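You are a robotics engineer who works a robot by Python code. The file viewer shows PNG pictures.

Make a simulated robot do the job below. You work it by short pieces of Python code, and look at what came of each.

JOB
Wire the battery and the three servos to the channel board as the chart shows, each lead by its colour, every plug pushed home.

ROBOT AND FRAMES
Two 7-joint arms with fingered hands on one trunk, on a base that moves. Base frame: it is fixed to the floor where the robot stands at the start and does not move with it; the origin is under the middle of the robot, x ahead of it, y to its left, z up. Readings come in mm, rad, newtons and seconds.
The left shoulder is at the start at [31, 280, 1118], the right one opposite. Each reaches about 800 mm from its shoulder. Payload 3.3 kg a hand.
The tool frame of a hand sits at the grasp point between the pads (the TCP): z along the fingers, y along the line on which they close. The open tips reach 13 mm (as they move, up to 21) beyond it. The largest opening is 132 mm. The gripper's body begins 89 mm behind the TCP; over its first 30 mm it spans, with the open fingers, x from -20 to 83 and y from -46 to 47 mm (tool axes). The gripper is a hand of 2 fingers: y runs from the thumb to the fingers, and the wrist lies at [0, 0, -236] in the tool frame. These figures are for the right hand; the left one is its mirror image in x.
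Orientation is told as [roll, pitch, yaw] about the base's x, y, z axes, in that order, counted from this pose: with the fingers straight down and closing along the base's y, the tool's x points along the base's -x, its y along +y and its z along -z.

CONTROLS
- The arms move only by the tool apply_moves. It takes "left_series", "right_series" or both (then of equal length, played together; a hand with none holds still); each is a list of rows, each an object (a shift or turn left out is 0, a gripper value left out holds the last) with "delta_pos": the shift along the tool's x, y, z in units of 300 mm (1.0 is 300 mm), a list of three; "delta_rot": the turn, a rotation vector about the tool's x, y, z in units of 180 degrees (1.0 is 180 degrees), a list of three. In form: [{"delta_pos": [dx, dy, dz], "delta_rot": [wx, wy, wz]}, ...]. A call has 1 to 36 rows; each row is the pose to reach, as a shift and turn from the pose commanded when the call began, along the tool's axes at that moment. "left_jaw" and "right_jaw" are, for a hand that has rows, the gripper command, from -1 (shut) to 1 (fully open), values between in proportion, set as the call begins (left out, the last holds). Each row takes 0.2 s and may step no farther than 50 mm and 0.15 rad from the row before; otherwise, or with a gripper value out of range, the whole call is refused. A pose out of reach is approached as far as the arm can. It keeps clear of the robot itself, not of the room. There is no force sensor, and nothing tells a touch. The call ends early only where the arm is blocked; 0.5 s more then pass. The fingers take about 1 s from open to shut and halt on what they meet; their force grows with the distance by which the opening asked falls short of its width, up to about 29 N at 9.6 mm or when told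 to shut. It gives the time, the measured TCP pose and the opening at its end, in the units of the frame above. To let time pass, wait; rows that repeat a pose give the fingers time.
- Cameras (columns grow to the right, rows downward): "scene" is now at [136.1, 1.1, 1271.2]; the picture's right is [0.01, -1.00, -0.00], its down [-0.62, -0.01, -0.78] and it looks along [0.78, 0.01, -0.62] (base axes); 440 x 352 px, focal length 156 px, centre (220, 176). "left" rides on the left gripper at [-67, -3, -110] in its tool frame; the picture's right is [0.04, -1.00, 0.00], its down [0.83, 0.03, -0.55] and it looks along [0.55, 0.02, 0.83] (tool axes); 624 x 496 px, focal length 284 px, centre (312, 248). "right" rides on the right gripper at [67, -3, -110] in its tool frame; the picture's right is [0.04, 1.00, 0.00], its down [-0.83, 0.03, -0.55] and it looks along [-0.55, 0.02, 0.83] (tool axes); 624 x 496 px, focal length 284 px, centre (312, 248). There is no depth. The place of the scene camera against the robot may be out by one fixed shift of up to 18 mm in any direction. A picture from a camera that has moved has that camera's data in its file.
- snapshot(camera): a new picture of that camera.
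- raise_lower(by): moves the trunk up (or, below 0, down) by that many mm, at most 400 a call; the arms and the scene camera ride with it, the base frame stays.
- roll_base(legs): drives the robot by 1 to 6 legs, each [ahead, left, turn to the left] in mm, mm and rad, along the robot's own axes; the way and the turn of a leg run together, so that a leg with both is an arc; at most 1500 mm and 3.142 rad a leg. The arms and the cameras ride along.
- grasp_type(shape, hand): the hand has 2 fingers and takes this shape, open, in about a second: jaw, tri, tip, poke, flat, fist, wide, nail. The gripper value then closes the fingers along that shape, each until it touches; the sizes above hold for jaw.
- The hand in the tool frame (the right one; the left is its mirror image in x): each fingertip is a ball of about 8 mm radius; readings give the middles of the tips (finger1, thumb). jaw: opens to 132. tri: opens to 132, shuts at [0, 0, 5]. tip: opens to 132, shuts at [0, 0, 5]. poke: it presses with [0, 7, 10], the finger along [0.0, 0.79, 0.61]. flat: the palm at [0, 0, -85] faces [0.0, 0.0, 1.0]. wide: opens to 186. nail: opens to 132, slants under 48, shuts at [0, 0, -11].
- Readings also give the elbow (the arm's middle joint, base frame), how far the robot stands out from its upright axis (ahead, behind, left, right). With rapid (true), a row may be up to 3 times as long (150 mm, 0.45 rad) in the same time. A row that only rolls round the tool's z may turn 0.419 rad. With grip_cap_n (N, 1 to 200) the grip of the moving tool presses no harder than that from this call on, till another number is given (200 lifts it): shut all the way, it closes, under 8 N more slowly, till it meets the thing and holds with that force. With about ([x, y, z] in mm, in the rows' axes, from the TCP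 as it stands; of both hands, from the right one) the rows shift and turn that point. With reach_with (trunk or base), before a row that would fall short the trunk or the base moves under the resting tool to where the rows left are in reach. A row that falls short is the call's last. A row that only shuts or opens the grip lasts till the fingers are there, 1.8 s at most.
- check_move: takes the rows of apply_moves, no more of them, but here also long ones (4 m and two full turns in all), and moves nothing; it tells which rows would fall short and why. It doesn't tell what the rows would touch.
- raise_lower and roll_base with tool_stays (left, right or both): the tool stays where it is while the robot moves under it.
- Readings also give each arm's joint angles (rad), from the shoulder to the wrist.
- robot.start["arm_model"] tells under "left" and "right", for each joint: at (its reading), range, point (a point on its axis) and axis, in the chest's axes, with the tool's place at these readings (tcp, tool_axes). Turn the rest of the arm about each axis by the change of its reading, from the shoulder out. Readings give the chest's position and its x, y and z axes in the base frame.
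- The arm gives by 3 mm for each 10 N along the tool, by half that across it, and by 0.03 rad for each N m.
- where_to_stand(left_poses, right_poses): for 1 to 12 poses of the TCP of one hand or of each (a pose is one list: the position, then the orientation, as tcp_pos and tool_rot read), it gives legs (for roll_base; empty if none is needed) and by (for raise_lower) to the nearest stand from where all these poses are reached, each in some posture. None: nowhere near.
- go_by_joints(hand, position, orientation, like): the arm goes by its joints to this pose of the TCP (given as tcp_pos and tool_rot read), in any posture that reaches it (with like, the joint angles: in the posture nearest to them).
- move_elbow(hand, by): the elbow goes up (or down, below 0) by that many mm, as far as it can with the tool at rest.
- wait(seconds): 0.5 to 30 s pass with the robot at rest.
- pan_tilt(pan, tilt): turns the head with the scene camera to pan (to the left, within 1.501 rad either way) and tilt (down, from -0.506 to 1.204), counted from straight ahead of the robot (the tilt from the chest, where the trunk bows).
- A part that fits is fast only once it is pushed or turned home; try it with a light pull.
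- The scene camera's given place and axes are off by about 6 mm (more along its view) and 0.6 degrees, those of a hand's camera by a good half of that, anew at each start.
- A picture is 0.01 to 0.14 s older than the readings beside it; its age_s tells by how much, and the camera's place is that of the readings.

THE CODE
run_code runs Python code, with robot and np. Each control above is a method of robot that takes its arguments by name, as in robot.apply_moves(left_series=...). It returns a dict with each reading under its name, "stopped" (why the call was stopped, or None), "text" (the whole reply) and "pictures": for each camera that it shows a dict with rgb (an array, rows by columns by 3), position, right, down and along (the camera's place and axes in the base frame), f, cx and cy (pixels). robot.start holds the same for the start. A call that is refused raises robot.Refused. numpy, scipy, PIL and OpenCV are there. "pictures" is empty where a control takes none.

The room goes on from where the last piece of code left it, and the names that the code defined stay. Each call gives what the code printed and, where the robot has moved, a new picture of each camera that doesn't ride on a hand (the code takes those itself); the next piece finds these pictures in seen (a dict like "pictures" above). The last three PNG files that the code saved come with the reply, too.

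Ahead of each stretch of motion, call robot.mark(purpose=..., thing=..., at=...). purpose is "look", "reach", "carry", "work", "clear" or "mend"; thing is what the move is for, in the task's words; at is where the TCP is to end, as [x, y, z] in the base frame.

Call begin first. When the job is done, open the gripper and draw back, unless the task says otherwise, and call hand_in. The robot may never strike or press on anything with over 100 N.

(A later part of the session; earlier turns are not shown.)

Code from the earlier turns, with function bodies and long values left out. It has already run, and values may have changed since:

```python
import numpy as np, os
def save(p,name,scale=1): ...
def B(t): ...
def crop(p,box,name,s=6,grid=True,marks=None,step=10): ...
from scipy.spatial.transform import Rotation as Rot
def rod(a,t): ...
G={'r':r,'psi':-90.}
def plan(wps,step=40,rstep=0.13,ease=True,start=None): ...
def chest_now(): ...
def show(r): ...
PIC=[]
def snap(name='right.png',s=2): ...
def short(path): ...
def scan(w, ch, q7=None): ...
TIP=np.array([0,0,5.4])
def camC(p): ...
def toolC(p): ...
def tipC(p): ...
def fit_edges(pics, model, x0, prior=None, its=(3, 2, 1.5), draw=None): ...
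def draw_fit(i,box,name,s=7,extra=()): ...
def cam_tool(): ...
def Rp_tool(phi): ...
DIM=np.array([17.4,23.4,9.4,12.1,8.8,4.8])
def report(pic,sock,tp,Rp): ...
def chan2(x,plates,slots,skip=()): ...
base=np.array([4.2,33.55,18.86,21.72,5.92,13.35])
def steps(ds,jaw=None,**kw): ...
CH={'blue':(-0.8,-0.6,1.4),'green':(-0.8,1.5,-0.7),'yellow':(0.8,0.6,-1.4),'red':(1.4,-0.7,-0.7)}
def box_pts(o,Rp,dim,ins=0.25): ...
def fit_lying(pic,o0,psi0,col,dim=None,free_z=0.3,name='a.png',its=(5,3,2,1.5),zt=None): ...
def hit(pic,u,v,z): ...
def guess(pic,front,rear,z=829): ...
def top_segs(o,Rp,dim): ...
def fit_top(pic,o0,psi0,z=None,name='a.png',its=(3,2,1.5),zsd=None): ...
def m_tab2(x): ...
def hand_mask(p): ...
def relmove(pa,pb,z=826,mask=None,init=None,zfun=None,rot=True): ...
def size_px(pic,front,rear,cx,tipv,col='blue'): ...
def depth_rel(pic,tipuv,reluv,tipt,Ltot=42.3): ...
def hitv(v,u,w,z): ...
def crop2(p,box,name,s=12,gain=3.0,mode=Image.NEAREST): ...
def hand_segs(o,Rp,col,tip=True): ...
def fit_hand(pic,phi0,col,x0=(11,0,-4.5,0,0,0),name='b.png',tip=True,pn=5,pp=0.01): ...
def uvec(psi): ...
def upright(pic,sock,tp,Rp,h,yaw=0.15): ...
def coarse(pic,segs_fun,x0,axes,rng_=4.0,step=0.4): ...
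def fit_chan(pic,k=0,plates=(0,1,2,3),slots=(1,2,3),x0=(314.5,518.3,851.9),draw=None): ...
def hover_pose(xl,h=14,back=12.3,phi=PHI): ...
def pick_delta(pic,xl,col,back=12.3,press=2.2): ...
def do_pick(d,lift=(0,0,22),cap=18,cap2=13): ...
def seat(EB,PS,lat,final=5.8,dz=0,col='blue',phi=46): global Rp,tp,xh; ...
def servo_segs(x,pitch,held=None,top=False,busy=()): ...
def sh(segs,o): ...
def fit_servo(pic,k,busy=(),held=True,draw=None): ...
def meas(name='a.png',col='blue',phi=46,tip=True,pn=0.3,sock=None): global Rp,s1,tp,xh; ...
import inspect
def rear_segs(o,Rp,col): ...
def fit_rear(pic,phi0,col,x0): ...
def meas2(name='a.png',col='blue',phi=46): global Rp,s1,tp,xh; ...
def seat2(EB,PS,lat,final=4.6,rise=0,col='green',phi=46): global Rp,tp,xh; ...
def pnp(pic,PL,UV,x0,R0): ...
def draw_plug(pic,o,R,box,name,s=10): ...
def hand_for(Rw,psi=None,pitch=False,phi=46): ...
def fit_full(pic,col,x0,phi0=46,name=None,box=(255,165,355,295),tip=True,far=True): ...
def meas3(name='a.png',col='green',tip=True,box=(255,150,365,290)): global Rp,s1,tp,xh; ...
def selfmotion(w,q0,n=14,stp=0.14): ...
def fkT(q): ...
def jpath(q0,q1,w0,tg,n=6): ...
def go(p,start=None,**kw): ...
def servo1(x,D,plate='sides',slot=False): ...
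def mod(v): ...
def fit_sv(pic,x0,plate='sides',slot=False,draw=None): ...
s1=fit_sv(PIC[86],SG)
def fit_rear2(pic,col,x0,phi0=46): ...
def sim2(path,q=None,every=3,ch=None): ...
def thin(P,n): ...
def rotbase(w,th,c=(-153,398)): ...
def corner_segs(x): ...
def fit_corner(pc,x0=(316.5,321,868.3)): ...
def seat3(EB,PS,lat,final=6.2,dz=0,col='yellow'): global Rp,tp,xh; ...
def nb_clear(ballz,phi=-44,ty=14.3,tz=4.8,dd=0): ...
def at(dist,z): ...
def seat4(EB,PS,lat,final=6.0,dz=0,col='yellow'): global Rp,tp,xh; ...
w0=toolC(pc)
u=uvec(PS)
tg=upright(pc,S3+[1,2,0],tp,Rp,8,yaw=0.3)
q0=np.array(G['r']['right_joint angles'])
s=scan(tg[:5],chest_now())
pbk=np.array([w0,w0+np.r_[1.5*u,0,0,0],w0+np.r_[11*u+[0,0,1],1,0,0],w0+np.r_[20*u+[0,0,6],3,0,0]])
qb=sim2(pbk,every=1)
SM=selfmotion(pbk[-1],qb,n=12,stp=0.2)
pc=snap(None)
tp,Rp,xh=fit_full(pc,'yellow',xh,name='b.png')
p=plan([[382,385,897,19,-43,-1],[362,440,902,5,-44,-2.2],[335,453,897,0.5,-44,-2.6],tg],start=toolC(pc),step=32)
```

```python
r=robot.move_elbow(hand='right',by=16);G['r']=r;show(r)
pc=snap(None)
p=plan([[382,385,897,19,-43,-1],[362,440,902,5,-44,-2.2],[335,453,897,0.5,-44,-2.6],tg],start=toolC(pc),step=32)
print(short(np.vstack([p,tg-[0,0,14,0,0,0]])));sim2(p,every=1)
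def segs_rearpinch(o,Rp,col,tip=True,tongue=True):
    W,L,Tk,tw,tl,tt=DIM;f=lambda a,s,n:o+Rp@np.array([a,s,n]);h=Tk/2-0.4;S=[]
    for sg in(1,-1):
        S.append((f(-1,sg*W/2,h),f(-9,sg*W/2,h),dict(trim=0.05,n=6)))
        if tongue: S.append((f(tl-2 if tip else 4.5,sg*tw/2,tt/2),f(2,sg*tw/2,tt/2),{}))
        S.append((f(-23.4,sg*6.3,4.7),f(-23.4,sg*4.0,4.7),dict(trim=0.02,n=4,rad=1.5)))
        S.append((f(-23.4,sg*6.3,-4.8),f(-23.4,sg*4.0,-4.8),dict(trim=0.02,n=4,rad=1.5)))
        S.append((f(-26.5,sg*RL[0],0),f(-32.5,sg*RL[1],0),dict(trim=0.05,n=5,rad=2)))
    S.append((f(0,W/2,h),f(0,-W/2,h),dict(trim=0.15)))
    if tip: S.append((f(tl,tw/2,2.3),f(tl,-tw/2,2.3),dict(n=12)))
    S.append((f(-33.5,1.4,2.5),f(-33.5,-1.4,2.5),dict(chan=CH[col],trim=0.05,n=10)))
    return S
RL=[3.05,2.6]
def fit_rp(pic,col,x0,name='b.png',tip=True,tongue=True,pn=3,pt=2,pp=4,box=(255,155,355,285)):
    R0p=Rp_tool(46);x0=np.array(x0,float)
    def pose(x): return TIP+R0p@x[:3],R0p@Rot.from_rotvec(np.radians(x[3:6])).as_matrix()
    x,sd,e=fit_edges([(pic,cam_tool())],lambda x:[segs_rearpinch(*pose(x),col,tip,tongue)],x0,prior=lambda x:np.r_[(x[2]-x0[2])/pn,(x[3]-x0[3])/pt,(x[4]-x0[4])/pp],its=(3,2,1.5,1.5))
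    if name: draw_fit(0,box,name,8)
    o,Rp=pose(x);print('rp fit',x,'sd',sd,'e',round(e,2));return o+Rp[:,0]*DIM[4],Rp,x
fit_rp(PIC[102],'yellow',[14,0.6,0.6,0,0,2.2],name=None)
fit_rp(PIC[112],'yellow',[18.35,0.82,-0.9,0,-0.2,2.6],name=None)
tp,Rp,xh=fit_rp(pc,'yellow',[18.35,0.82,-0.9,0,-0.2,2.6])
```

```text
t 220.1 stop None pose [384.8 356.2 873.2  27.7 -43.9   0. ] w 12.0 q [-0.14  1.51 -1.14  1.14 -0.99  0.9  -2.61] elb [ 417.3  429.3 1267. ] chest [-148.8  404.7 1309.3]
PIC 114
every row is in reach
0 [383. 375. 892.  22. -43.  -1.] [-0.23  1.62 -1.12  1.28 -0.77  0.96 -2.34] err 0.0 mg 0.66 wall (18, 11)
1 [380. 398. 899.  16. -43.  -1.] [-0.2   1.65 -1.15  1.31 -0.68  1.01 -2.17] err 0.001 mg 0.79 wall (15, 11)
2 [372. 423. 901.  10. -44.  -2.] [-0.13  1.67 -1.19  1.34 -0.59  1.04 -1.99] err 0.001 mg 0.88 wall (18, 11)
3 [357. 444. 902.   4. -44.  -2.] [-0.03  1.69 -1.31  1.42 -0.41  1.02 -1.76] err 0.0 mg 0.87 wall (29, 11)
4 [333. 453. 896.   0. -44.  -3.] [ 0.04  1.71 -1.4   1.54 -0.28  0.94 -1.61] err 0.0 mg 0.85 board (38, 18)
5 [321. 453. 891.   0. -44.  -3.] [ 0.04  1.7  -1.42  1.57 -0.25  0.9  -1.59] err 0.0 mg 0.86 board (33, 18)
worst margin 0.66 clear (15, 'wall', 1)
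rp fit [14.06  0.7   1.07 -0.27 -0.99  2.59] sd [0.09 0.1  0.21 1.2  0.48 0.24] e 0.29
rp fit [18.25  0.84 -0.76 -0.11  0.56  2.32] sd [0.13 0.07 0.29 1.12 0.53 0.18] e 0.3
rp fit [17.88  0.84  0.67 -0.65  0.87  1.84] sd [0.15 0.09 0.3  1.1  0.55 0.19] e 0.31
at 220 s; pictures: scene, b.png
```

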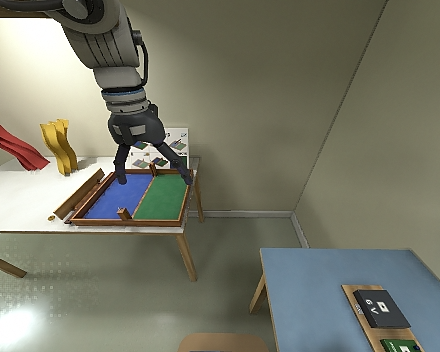

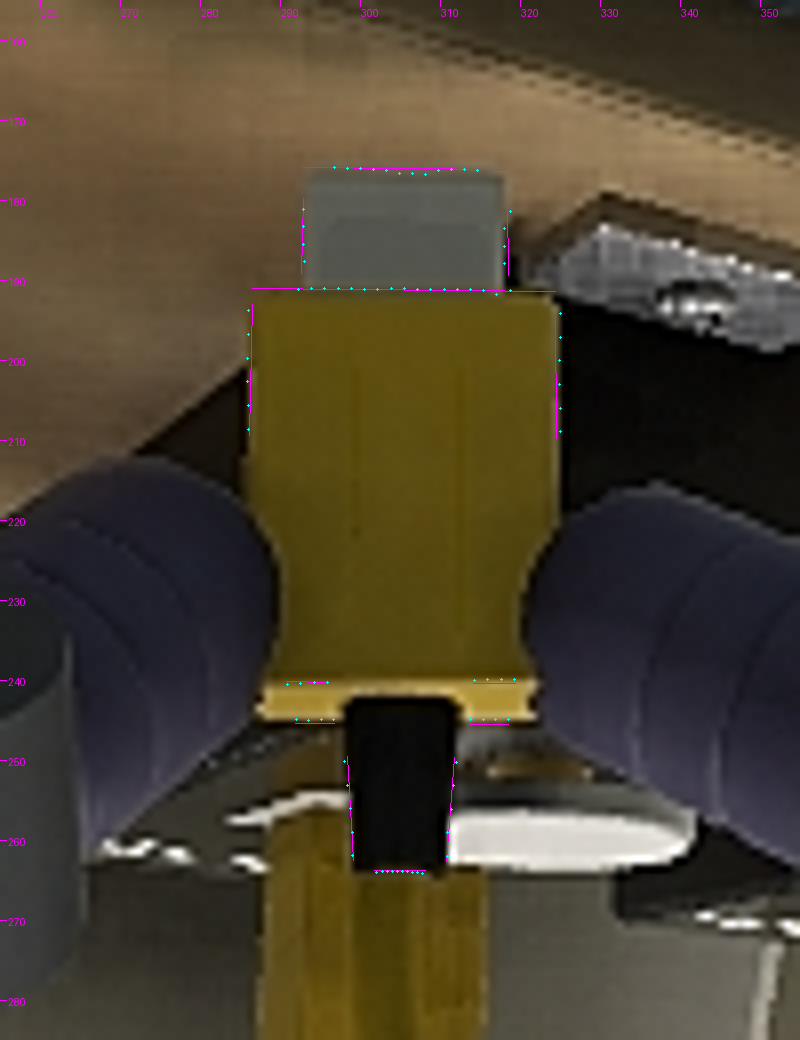

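```python
r=go(p)
G['sock']=lambda p:fit_chan(p,2,plates=(1,2),slots=(1,2),x0=(315,517.4,852.2),draw=(130,110,420,260))
def meas4(name='a.png',col='yellow',box=(250,150,410,290),s=7,**kw):
    global tp,Rp,xh,s1
    pc=snap(None);tp,Rp,xh=fit_rp(pc,col,xh,name=None,**kw)
    s1=G['sock'](pc);e,Rw=report(pc,s1,tp,Rp);print('ball-sock',(tipC(pc)-s1).round(2))
    if name: crop(pc,box,name,s)
    return e
xh=np.array([18.1,0.84,0,0,0.3,2.1])
e=meas4(pn=0.5)
save(PIC[-1],'b.png',2)
```

```text
t 222.4 stop None pose [320.  448.8 891.4   0.4 -43.9  -2.8] w 12.0 q [ 0.16  1.71 -1.52  1.59 -0.28  0.89 -1.61] elb [ 423.   424.1 1321.9] chest [-148.9  404.6 1308.8]
PIC 115
rp fit [18.48  0.79  0.25  0.67 -1.8   2.49] sd [0.13 0.1  0.28 1.32 0.78 0.23] e 0.53
chan [316.07 518.05 852.57   4.9 ] [0.23 0.04 0.11 2.43] 0.36
tip-sock [-0.55 -0.3   6.23] axis [ 0.03 -0.01 -1.  ] yaw -0.2
ball-sock [-1.07 -0.13 33.52]
at 222 s; pictures: scene, c.png, a.png, b.png
```

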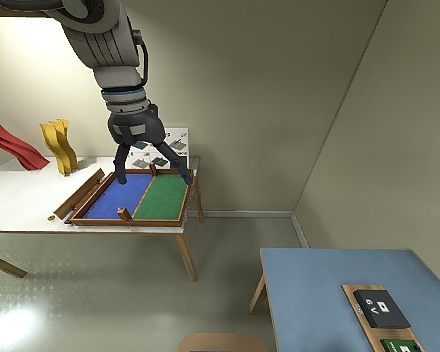

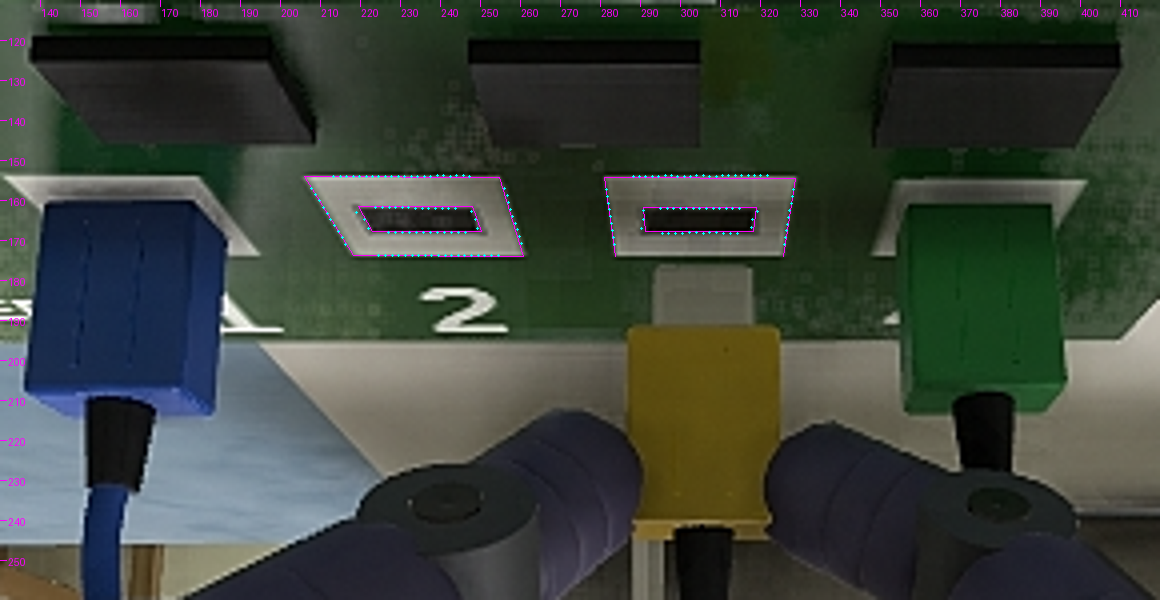

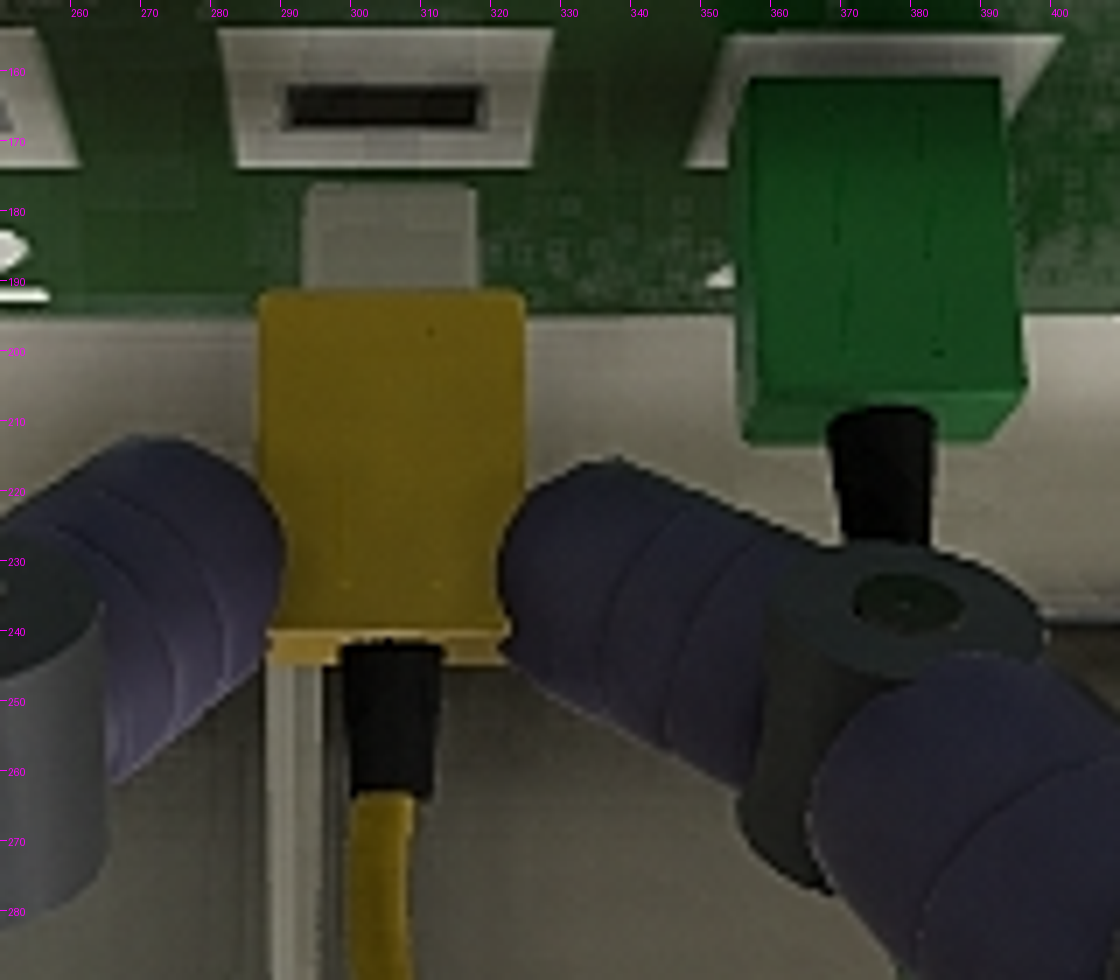

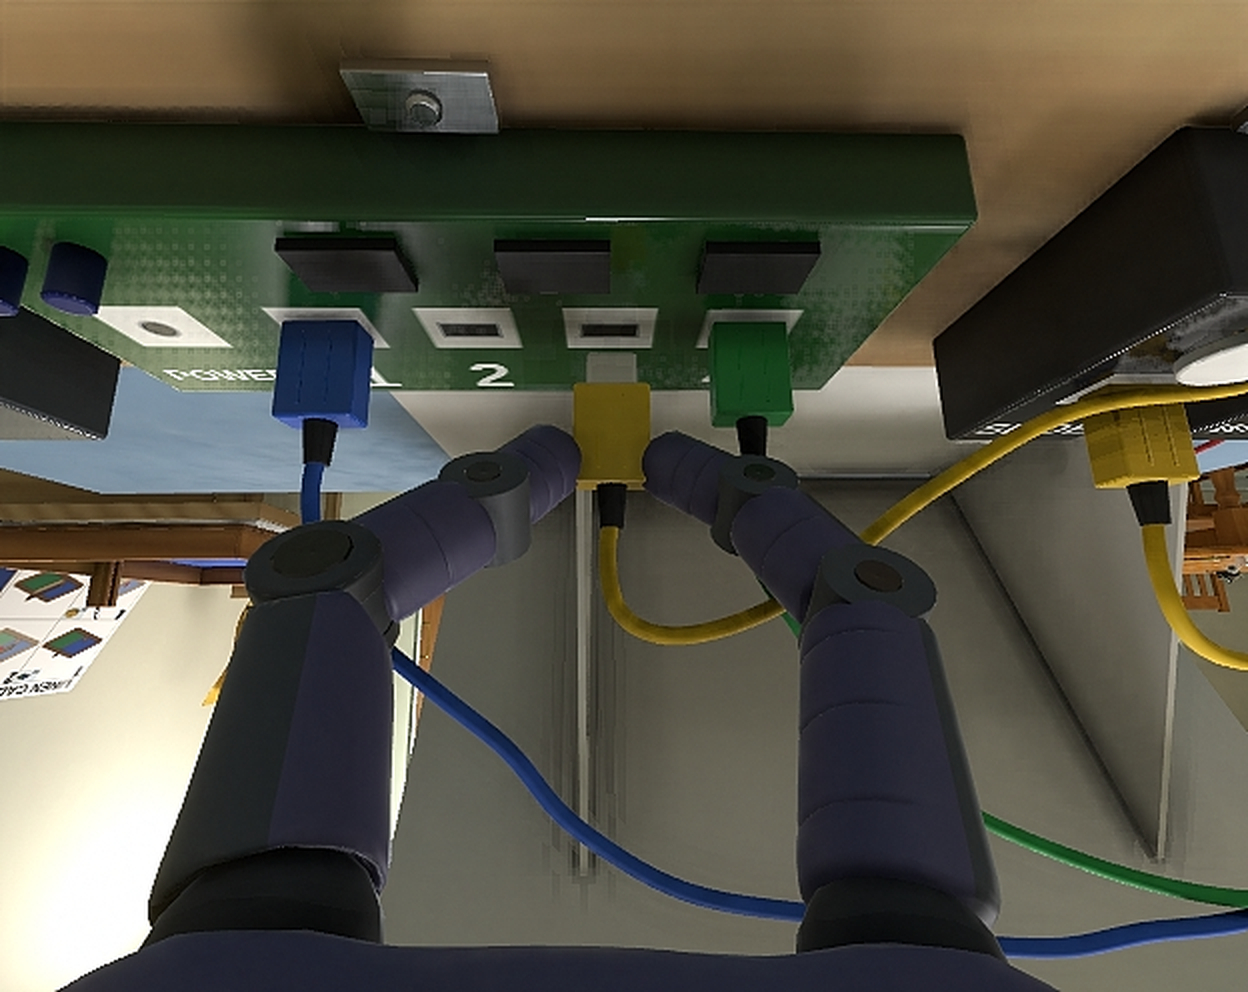

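```python
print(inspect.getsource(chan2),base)
def chan3(x,slot3=True):
    S=chan2(np.r_[x,base[1:]],(1,2),(1,2) if slot3 else (1,),skip=((2,0),));Rz=rod([0,0,1],x[3]/1000)
    for k in (0,3):
        pl=chan2(np.r_[x,base[1:]],(k,),(),skip=());o=dict(rad=1.5,trim=0.1,n=4)
        S.append(pl[2])
        if k==0: S+=[(pl[1][1]*0.75+pl[1][0]*0.25,pl[1][1],o),(pl[3][0],pl[3][0]*0.75+pl[3][1]*0.25,o)]
        else: S+=[(pl[1][1]*0.75+pl[1][0]*0.25,pl[1][1],o),(pl[3][0],pl[3][0]*0.7+pl[3][1]*0.3,o)]
    return S
def fit_c3(pic,slot3=True,draw=None,x0=(315.3,517.6,852.3)):
    x0=np.array(x0,float);x1=x0+coarse(pic,lambda x:chan3(np.r_[x,6],slot3),x0,([0,1,0],[0,0,1]))
    x,sd,e=fit_edges([(pic,camC(pic))],lambda x:[chan3(x,slot3)],np.r_[x1,6],prior=lambda x:np.r_[(x[:3]-x0)/1.5,(x[3]-6.5)/3],its=(2,2,1.5))
    print('chan',x,sd,round(e,2))
    if draw: draw_fit(0,draw,'c.png',4)
    return x[:3]+rod([0,0,1],x[3]/1000)@np.array([0,-base[1]*2,0])
s1=fit_c3(PIC[-1]);e,_=report(PIC[-1],s1,tp,Rp)
assert abs(e[0])<1.5 and abs(e[1])<1.5
robot.mark(purpose='work',thing='yellow lead',at=list(B(toolC(PIC[-1])[:3]+[0,0,-5])))
r=steps([[-e[0],-e[1],-2.8],[-e[0],-e[1],-e[2]+1.4]])
G['sock']=lambda p:fit_c3(p,False,draw=(110,120,430,270))
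e=meas4(pn=0.5)
```

```text
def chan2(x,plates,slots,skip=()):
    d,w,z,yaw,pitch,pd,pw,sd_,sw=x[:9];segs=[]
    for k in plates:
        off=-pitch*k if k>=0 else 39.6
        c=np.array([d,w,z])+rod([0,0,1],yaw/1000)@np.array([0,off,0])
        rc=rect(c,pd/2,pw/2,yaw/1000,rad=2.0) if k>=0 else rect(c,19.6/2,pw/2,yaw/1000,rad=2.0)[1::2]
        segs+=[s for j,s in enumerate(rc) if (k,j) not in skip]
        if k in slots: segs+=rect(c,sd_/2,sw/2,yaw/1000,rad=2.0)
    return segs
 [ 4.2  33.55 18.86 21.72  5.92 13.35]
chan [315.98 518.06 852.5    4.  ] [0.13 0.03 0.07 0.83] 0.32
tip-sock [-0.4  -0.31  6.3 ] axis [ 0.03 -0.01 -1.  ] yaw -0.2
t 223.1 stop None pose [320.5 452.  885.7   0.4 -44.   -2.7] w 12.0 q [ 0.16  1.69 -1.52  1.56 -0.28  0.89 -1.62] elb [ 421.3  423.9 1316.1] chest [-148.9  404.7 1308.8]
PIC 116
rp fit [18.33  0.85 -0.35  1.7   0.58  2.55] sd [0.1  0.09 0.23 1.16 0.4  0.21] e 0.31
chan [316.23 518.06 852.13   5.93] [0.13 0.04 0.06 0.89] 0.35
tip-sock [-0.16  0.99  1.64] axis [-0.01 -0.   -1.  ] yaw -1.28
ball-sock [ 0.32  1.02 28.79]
at 223 s; pictures: scene, c.png, a.png
```

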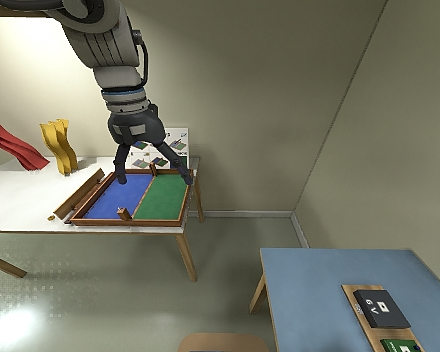

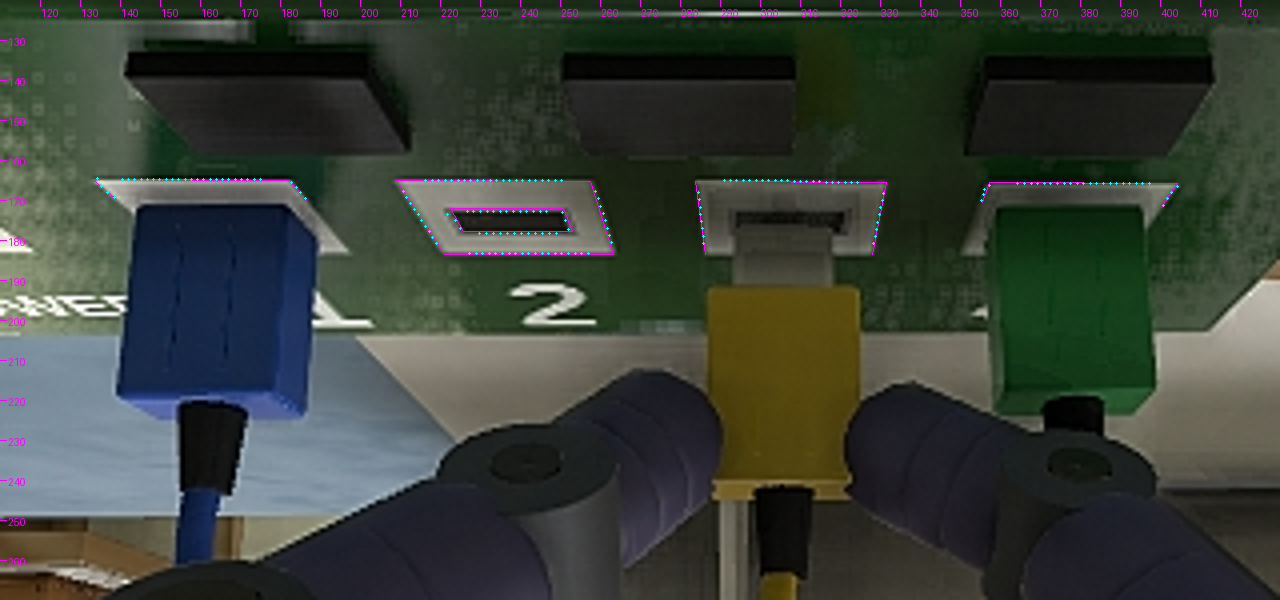

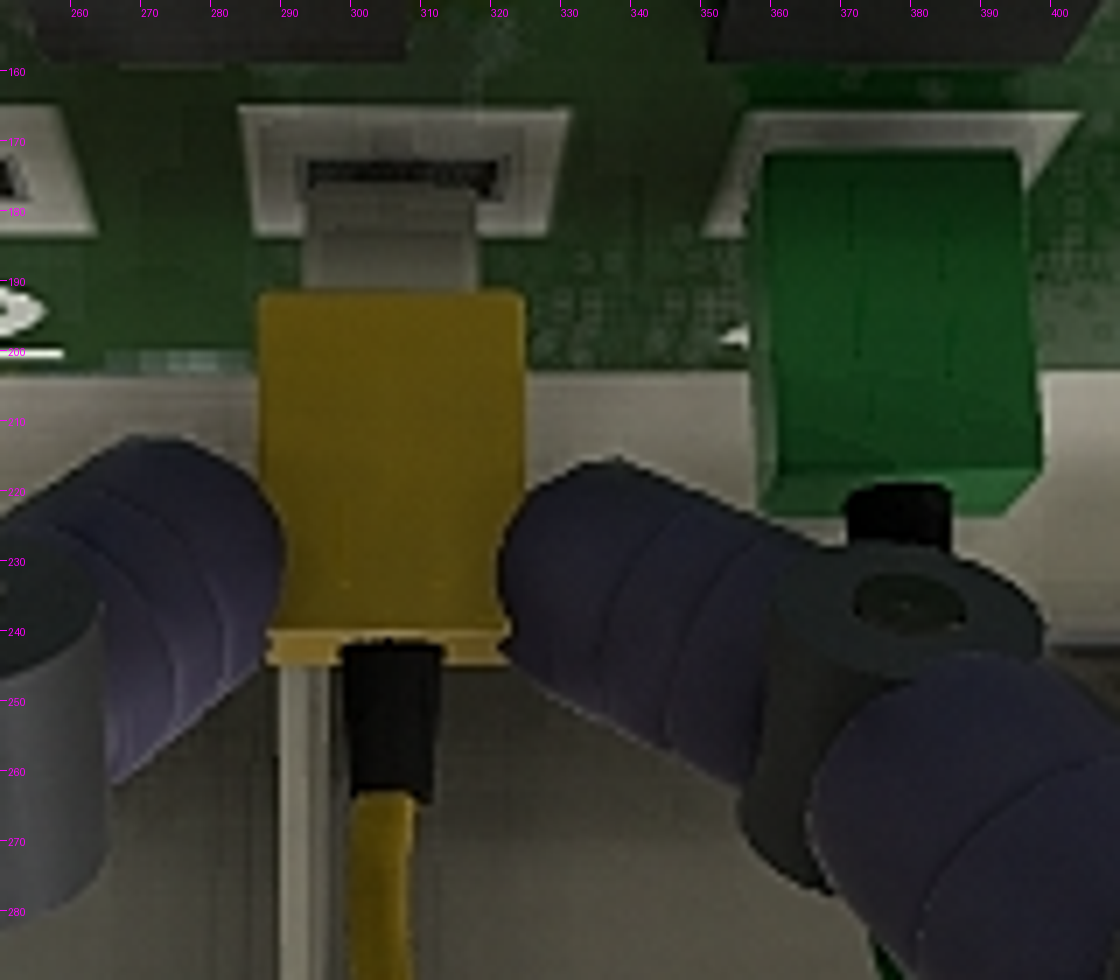

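```python
robot.mark(purpose='work',thing='yellow lead',at=list(B(toolC(PIC[-1])[:3]+[0,-0.8,-5])))
r=steps([[0,-0.8,-0.6],[0,-0.8,-2.2],[-0.1,-0.8,-4.4],[-0.2,-0.8,-6.6]])
xh[0]-=1
e=meas4(pn=0.1,tip=False,pt=0.5,pp=1.5)
print(r['right_fingertips'])
```

```text
t 224.4 stop None pose [320.1 451.1 880.6   0.4 -44.   -2.7] w 13.1 q [ 0.15  1.67 -1.52  1.54 -0.28  0.89 -1.62] elb [ 421.4  425.3 1308.9] chest [-148.9  405.  1309.5]
PIC 117
rp fit [17.02  0.65 -0.39  1.5   4.2   2.18] sd [0.12 0.07 0.11 0.52 0.71 0.16] e 0.46
chan [315.67 517.93 853.39   4.87] [0.14 0.04 0.07 0.91] 0.34
tip-sock [-0.66  0.03 -2.19] axis [-0.07 -0.01 -1.  ] yaw -1.34
ball-sock [ 0.37  0.3  23.62]
[[0.2, 13.9, 4.8], [0.4, -13.5, 3.7]]
at 224 s; pictures: scene, c.png, a.png
```

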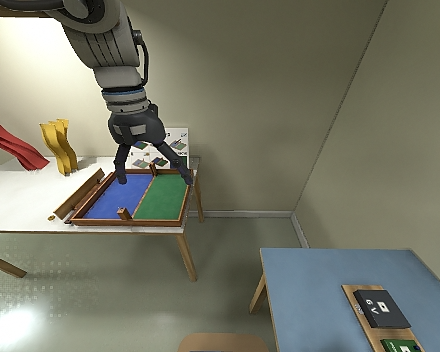

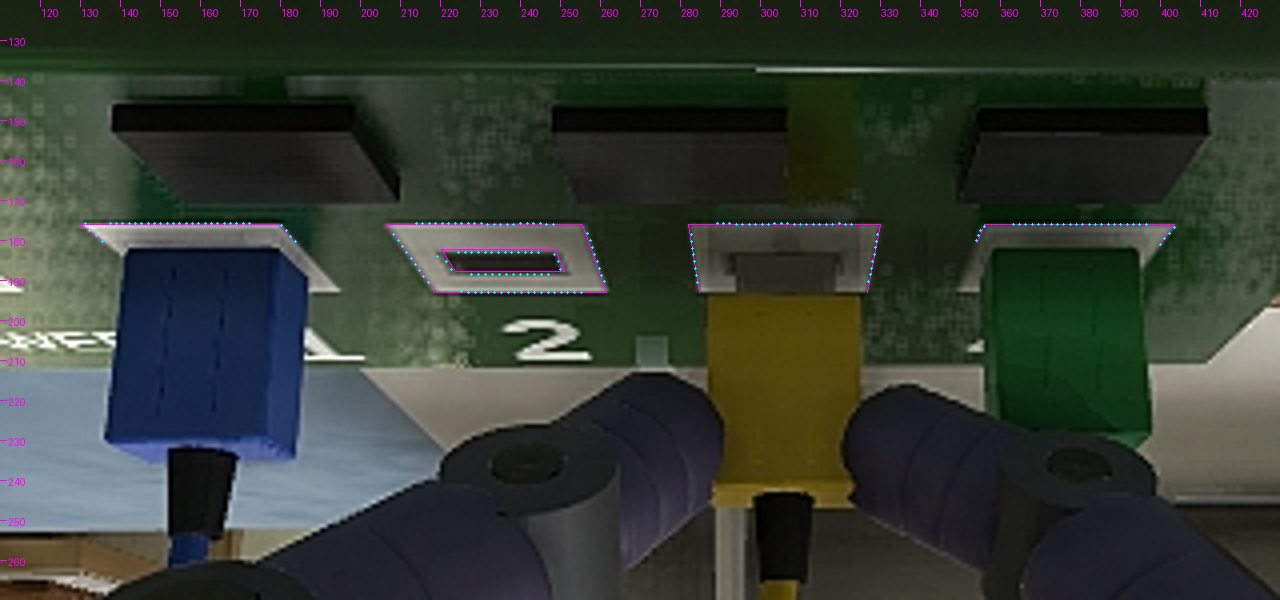

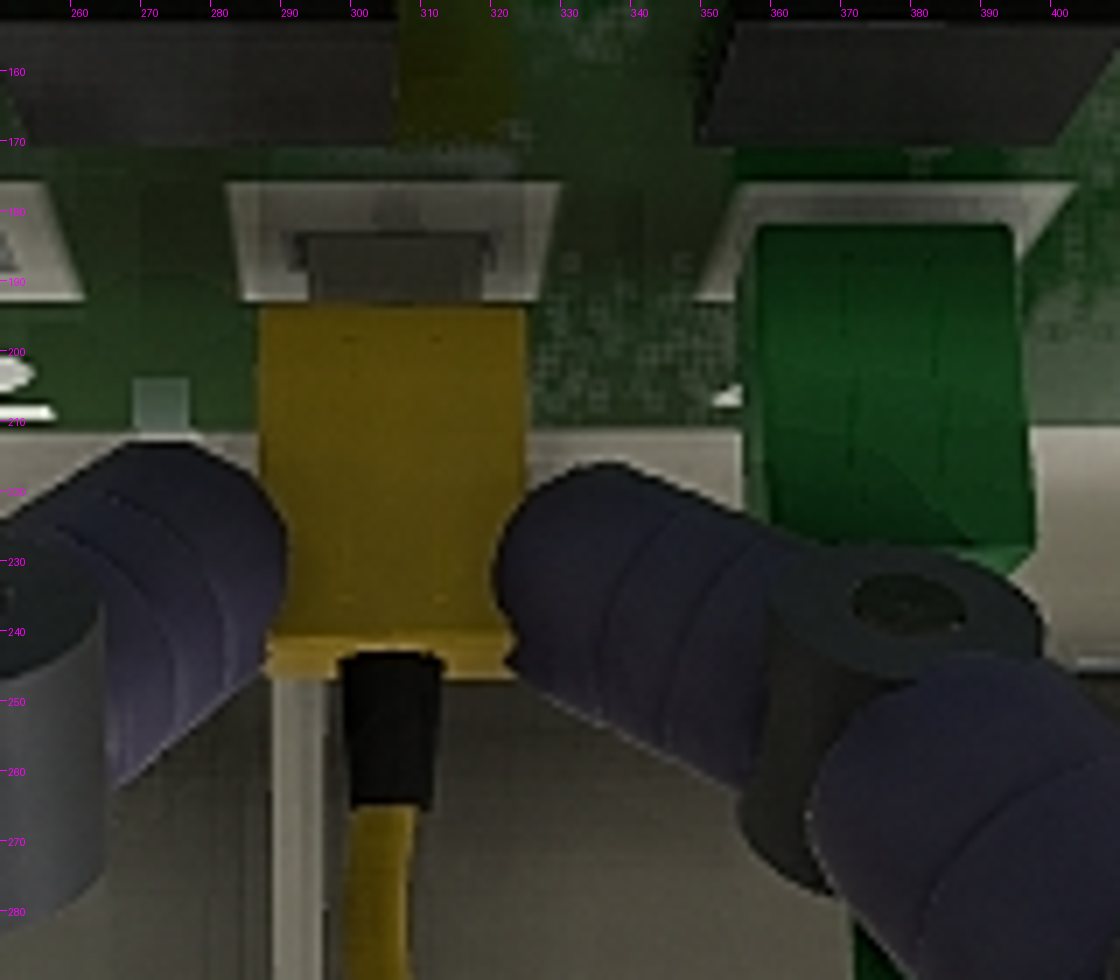

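```python
r=steps([[-0.9,0.1,-1.7]])
xh[0]-=0.3
e=meas4(pn=0.1,tip=False,pt=0.5,pp=2.5,tongue=False)
print(r['right_fingertips'])
```

```text
t 224.8 stop None pose [320.  451.  880.2   0.4 -44.   -2.7] w 13.2 q [ 0.15  1.67 -1.52  1.54 -0.28  0.89 -1.62] elb [ 421.4  425.3 1308.9] chest [-148.9  405.1 1309.6]
PIC 118
rp fit [16.97  0.76 -0.47  1.32  2.94  2.41] sd [0.1  0.09 0.13 0.54 0.54 0.21] e 0.36
chan [315.32 517.89 853.47   6.33] [0.14 0.04 0.06 0.92] 0.27
tip-sock [-0.33  0.03 -2.53] axis [-0.05 -0.01 -1.  ] yaw -1.1
ball-sock [ 0.58  0.14 23.25]
[[-0.8, 13.4, 4.5], [0.4, -13.5, 3.7]]
at 225 s; pictures: scene, c.png, a.png
```

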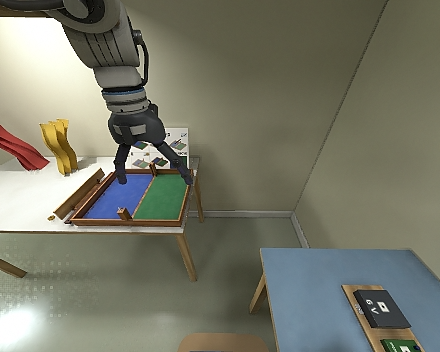

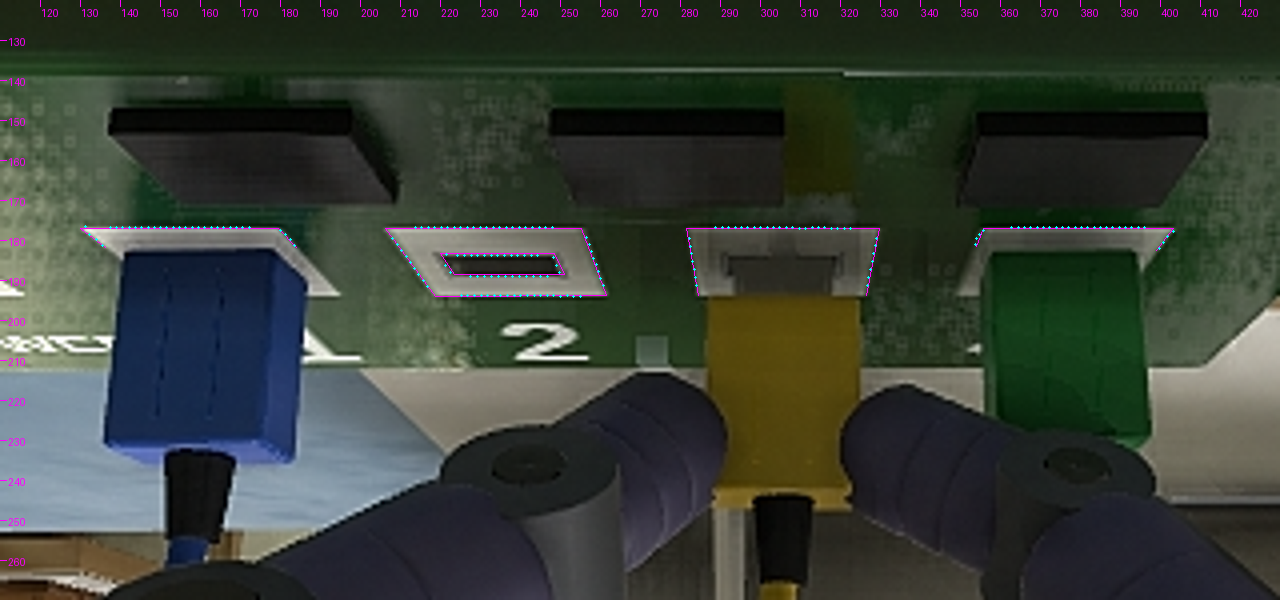

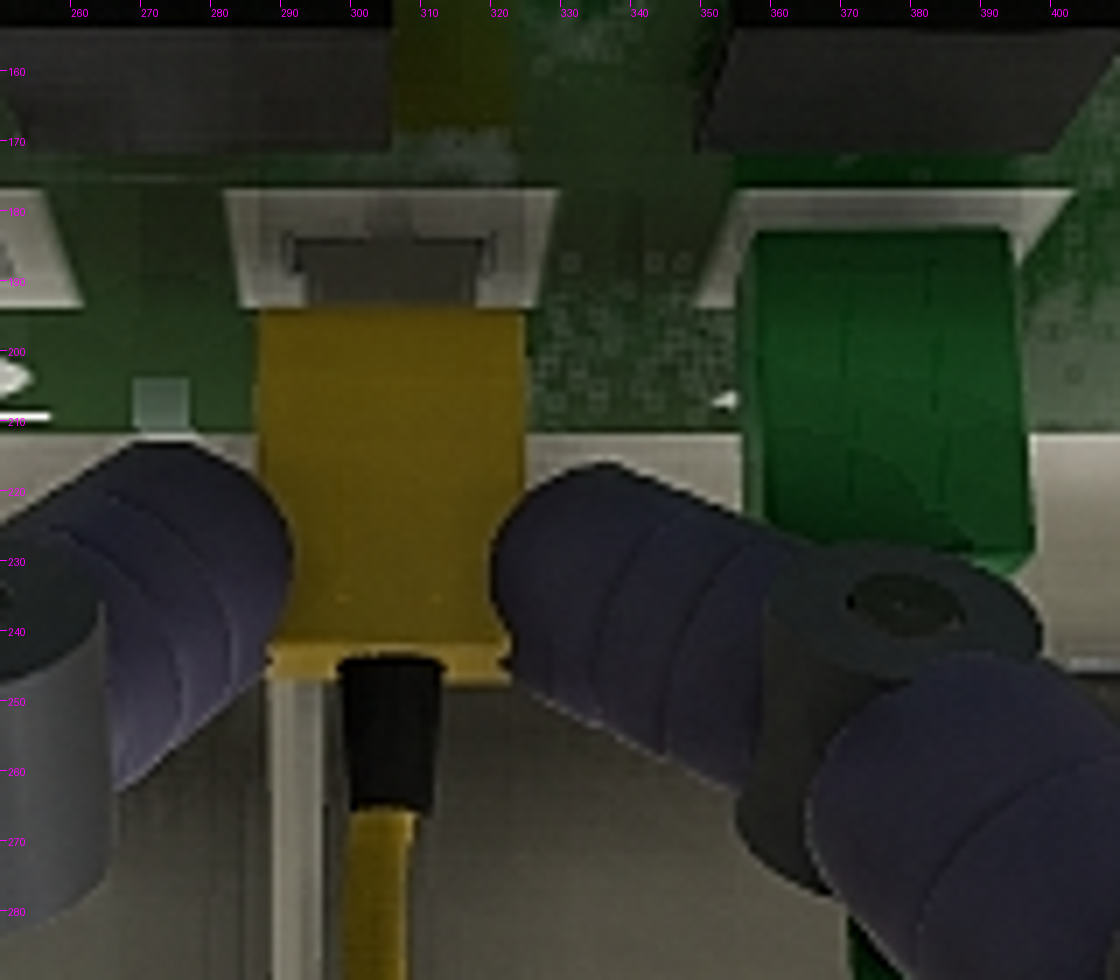

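```python
robot.mark(purpose='reach',thing='yellow lead',at=list(B(toolC(PIC[-1])[:3]+[0,0,16])))
r=steps([[1.0,0.6,3.0],[2.8,1.2,7.5],[2.4,1.0,14],[0.6,0.2,18.7]],jaw=20.5,grip_cap_n=16)
pc=snap('b.png');s1=G['sock'](pc);print('ball-sock',tipC(pc)-s1,r['right_fingertips'])
crop(pc,(250,130,410,270),'a.png',7)
```

```text
t 226.0 stop None pose [322.2 451.1 896.2   0.5 -44.   -2.8] w 19.7 q [ 0.16  1.73 -1.52  1.6  -0.28  0.89 -1.61] elb [ 422.8  422.5 1328.6] chest [-148.   404.9 1309. ]
PIC 119
chan [315.79 518.13 852.51   6.55] [0.13 0.03 0.07 0.91] 0.34
ball-sock [ 0.75  0.04 39.99] [[0.1, 16.9, 4.2], [0.3, -18.1, 5.2]]
at 226 s; pictures: scene, b.png, c.png, a.png
```

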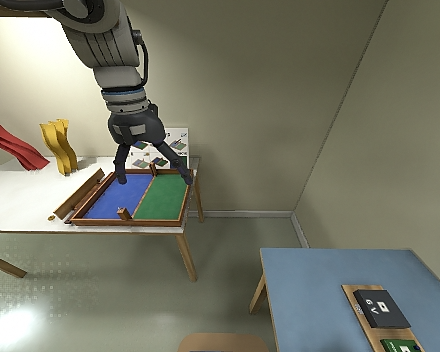

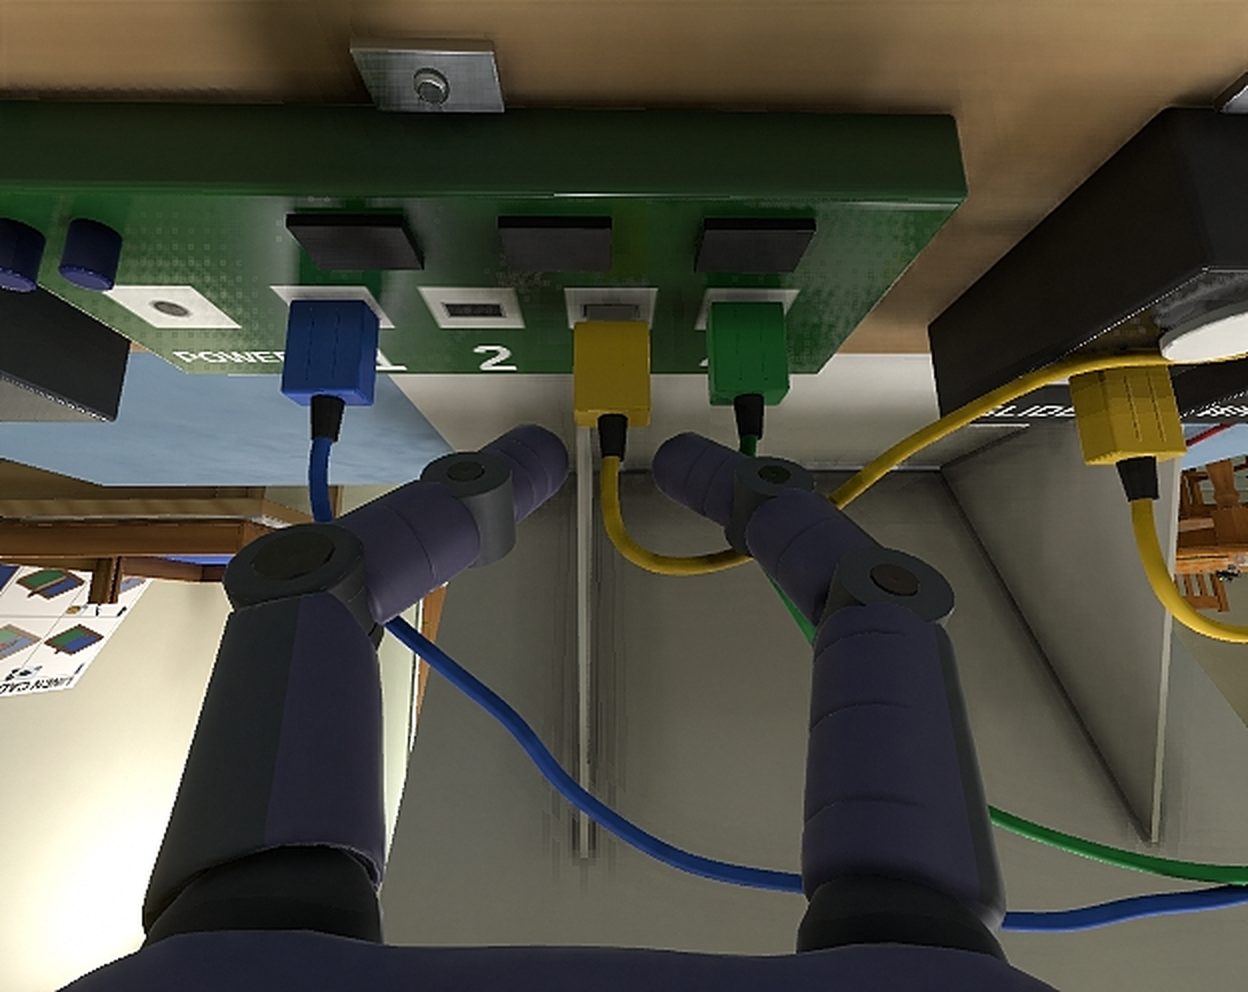

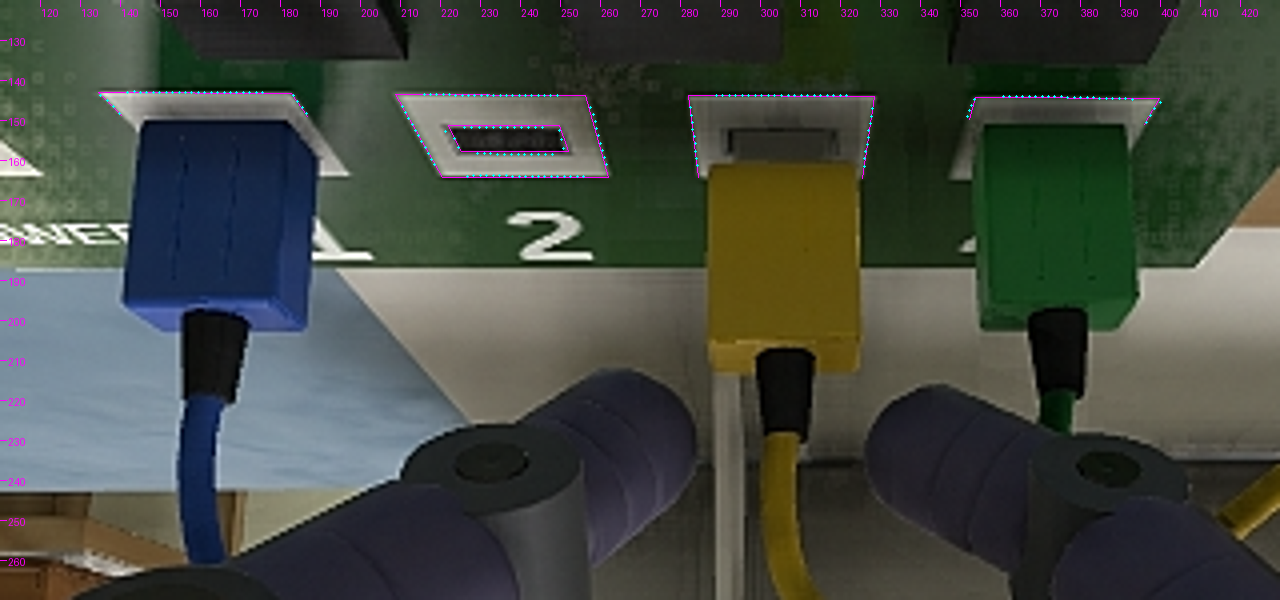

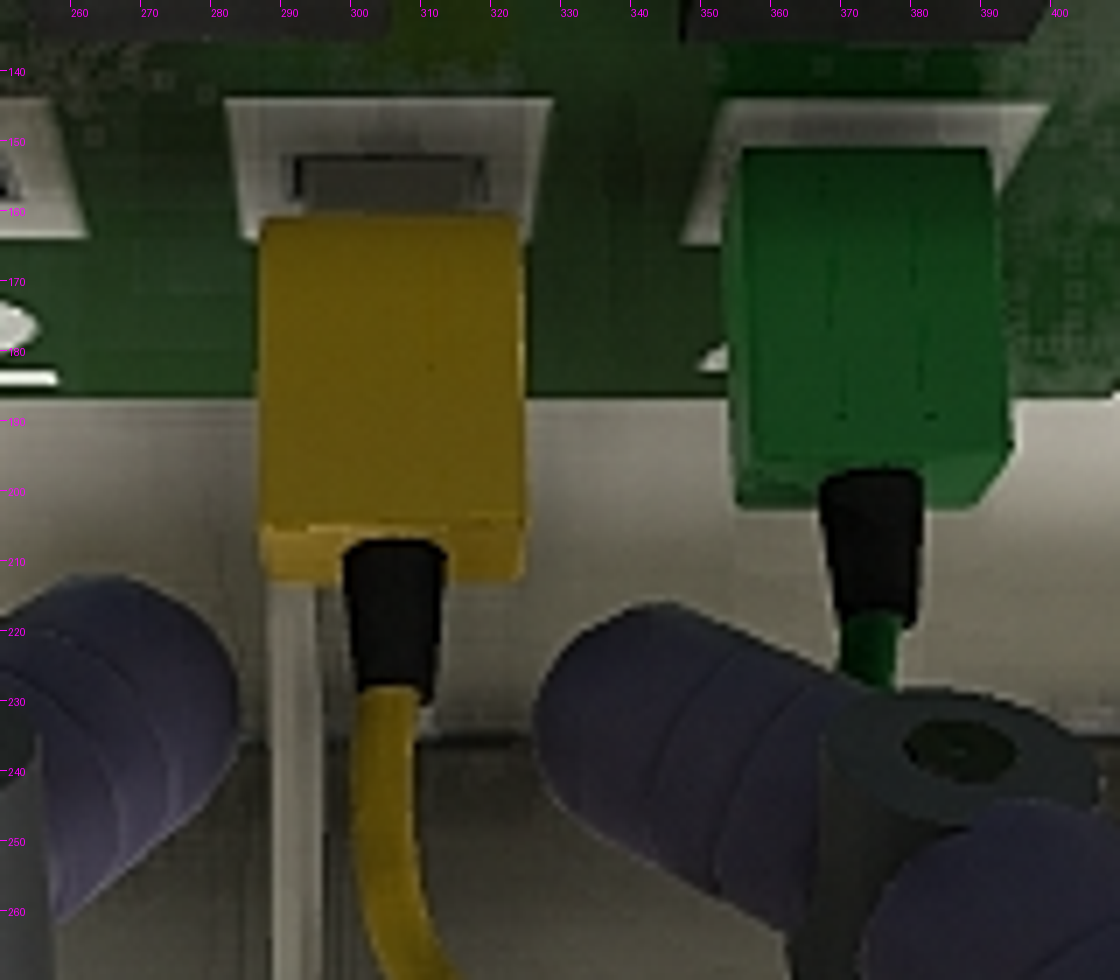

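```python
robot.mark(purpose='work',thing='yellow lead',at=list(B(toolC(PIC[-1])[:3]+[0,0,-10])))
r=steps([[-0.7,-0.3,-1.0],[-0.7,-0.3,-2.2],[-0.7,-0.3,-3.6]],jaw=3.5,grip_cap_n=14)
pc=snap(None);s1=G['sock'](pc);print('ball-sock',tipC(pc)-s1,r['right_fingertips'])
crop(pc,(250,130,410,270),'a.png',7)
```

```text
t 227.1 stop None pose [320.9 449.5 894.3   0.4 -44.   -2.8] w 5.1 q [ 0.15  1.72 -1.52  1.59 -0.28  0.89 -1.61] elb [ 424.3  426.8 1326.5] chest [-148.2  405.  1309. ]
PIC 120
chan [315.63 518.23 852.92   5.38] [0.12 0.03 0.07 0.88] 0.33
ball-sock [-1.09 -0.29 36.55] [[-0.9, 10.8, 5.1], [0.0, -8.8, 4.2]]
at 227 s; pictures: scene, c.png, a.png
```

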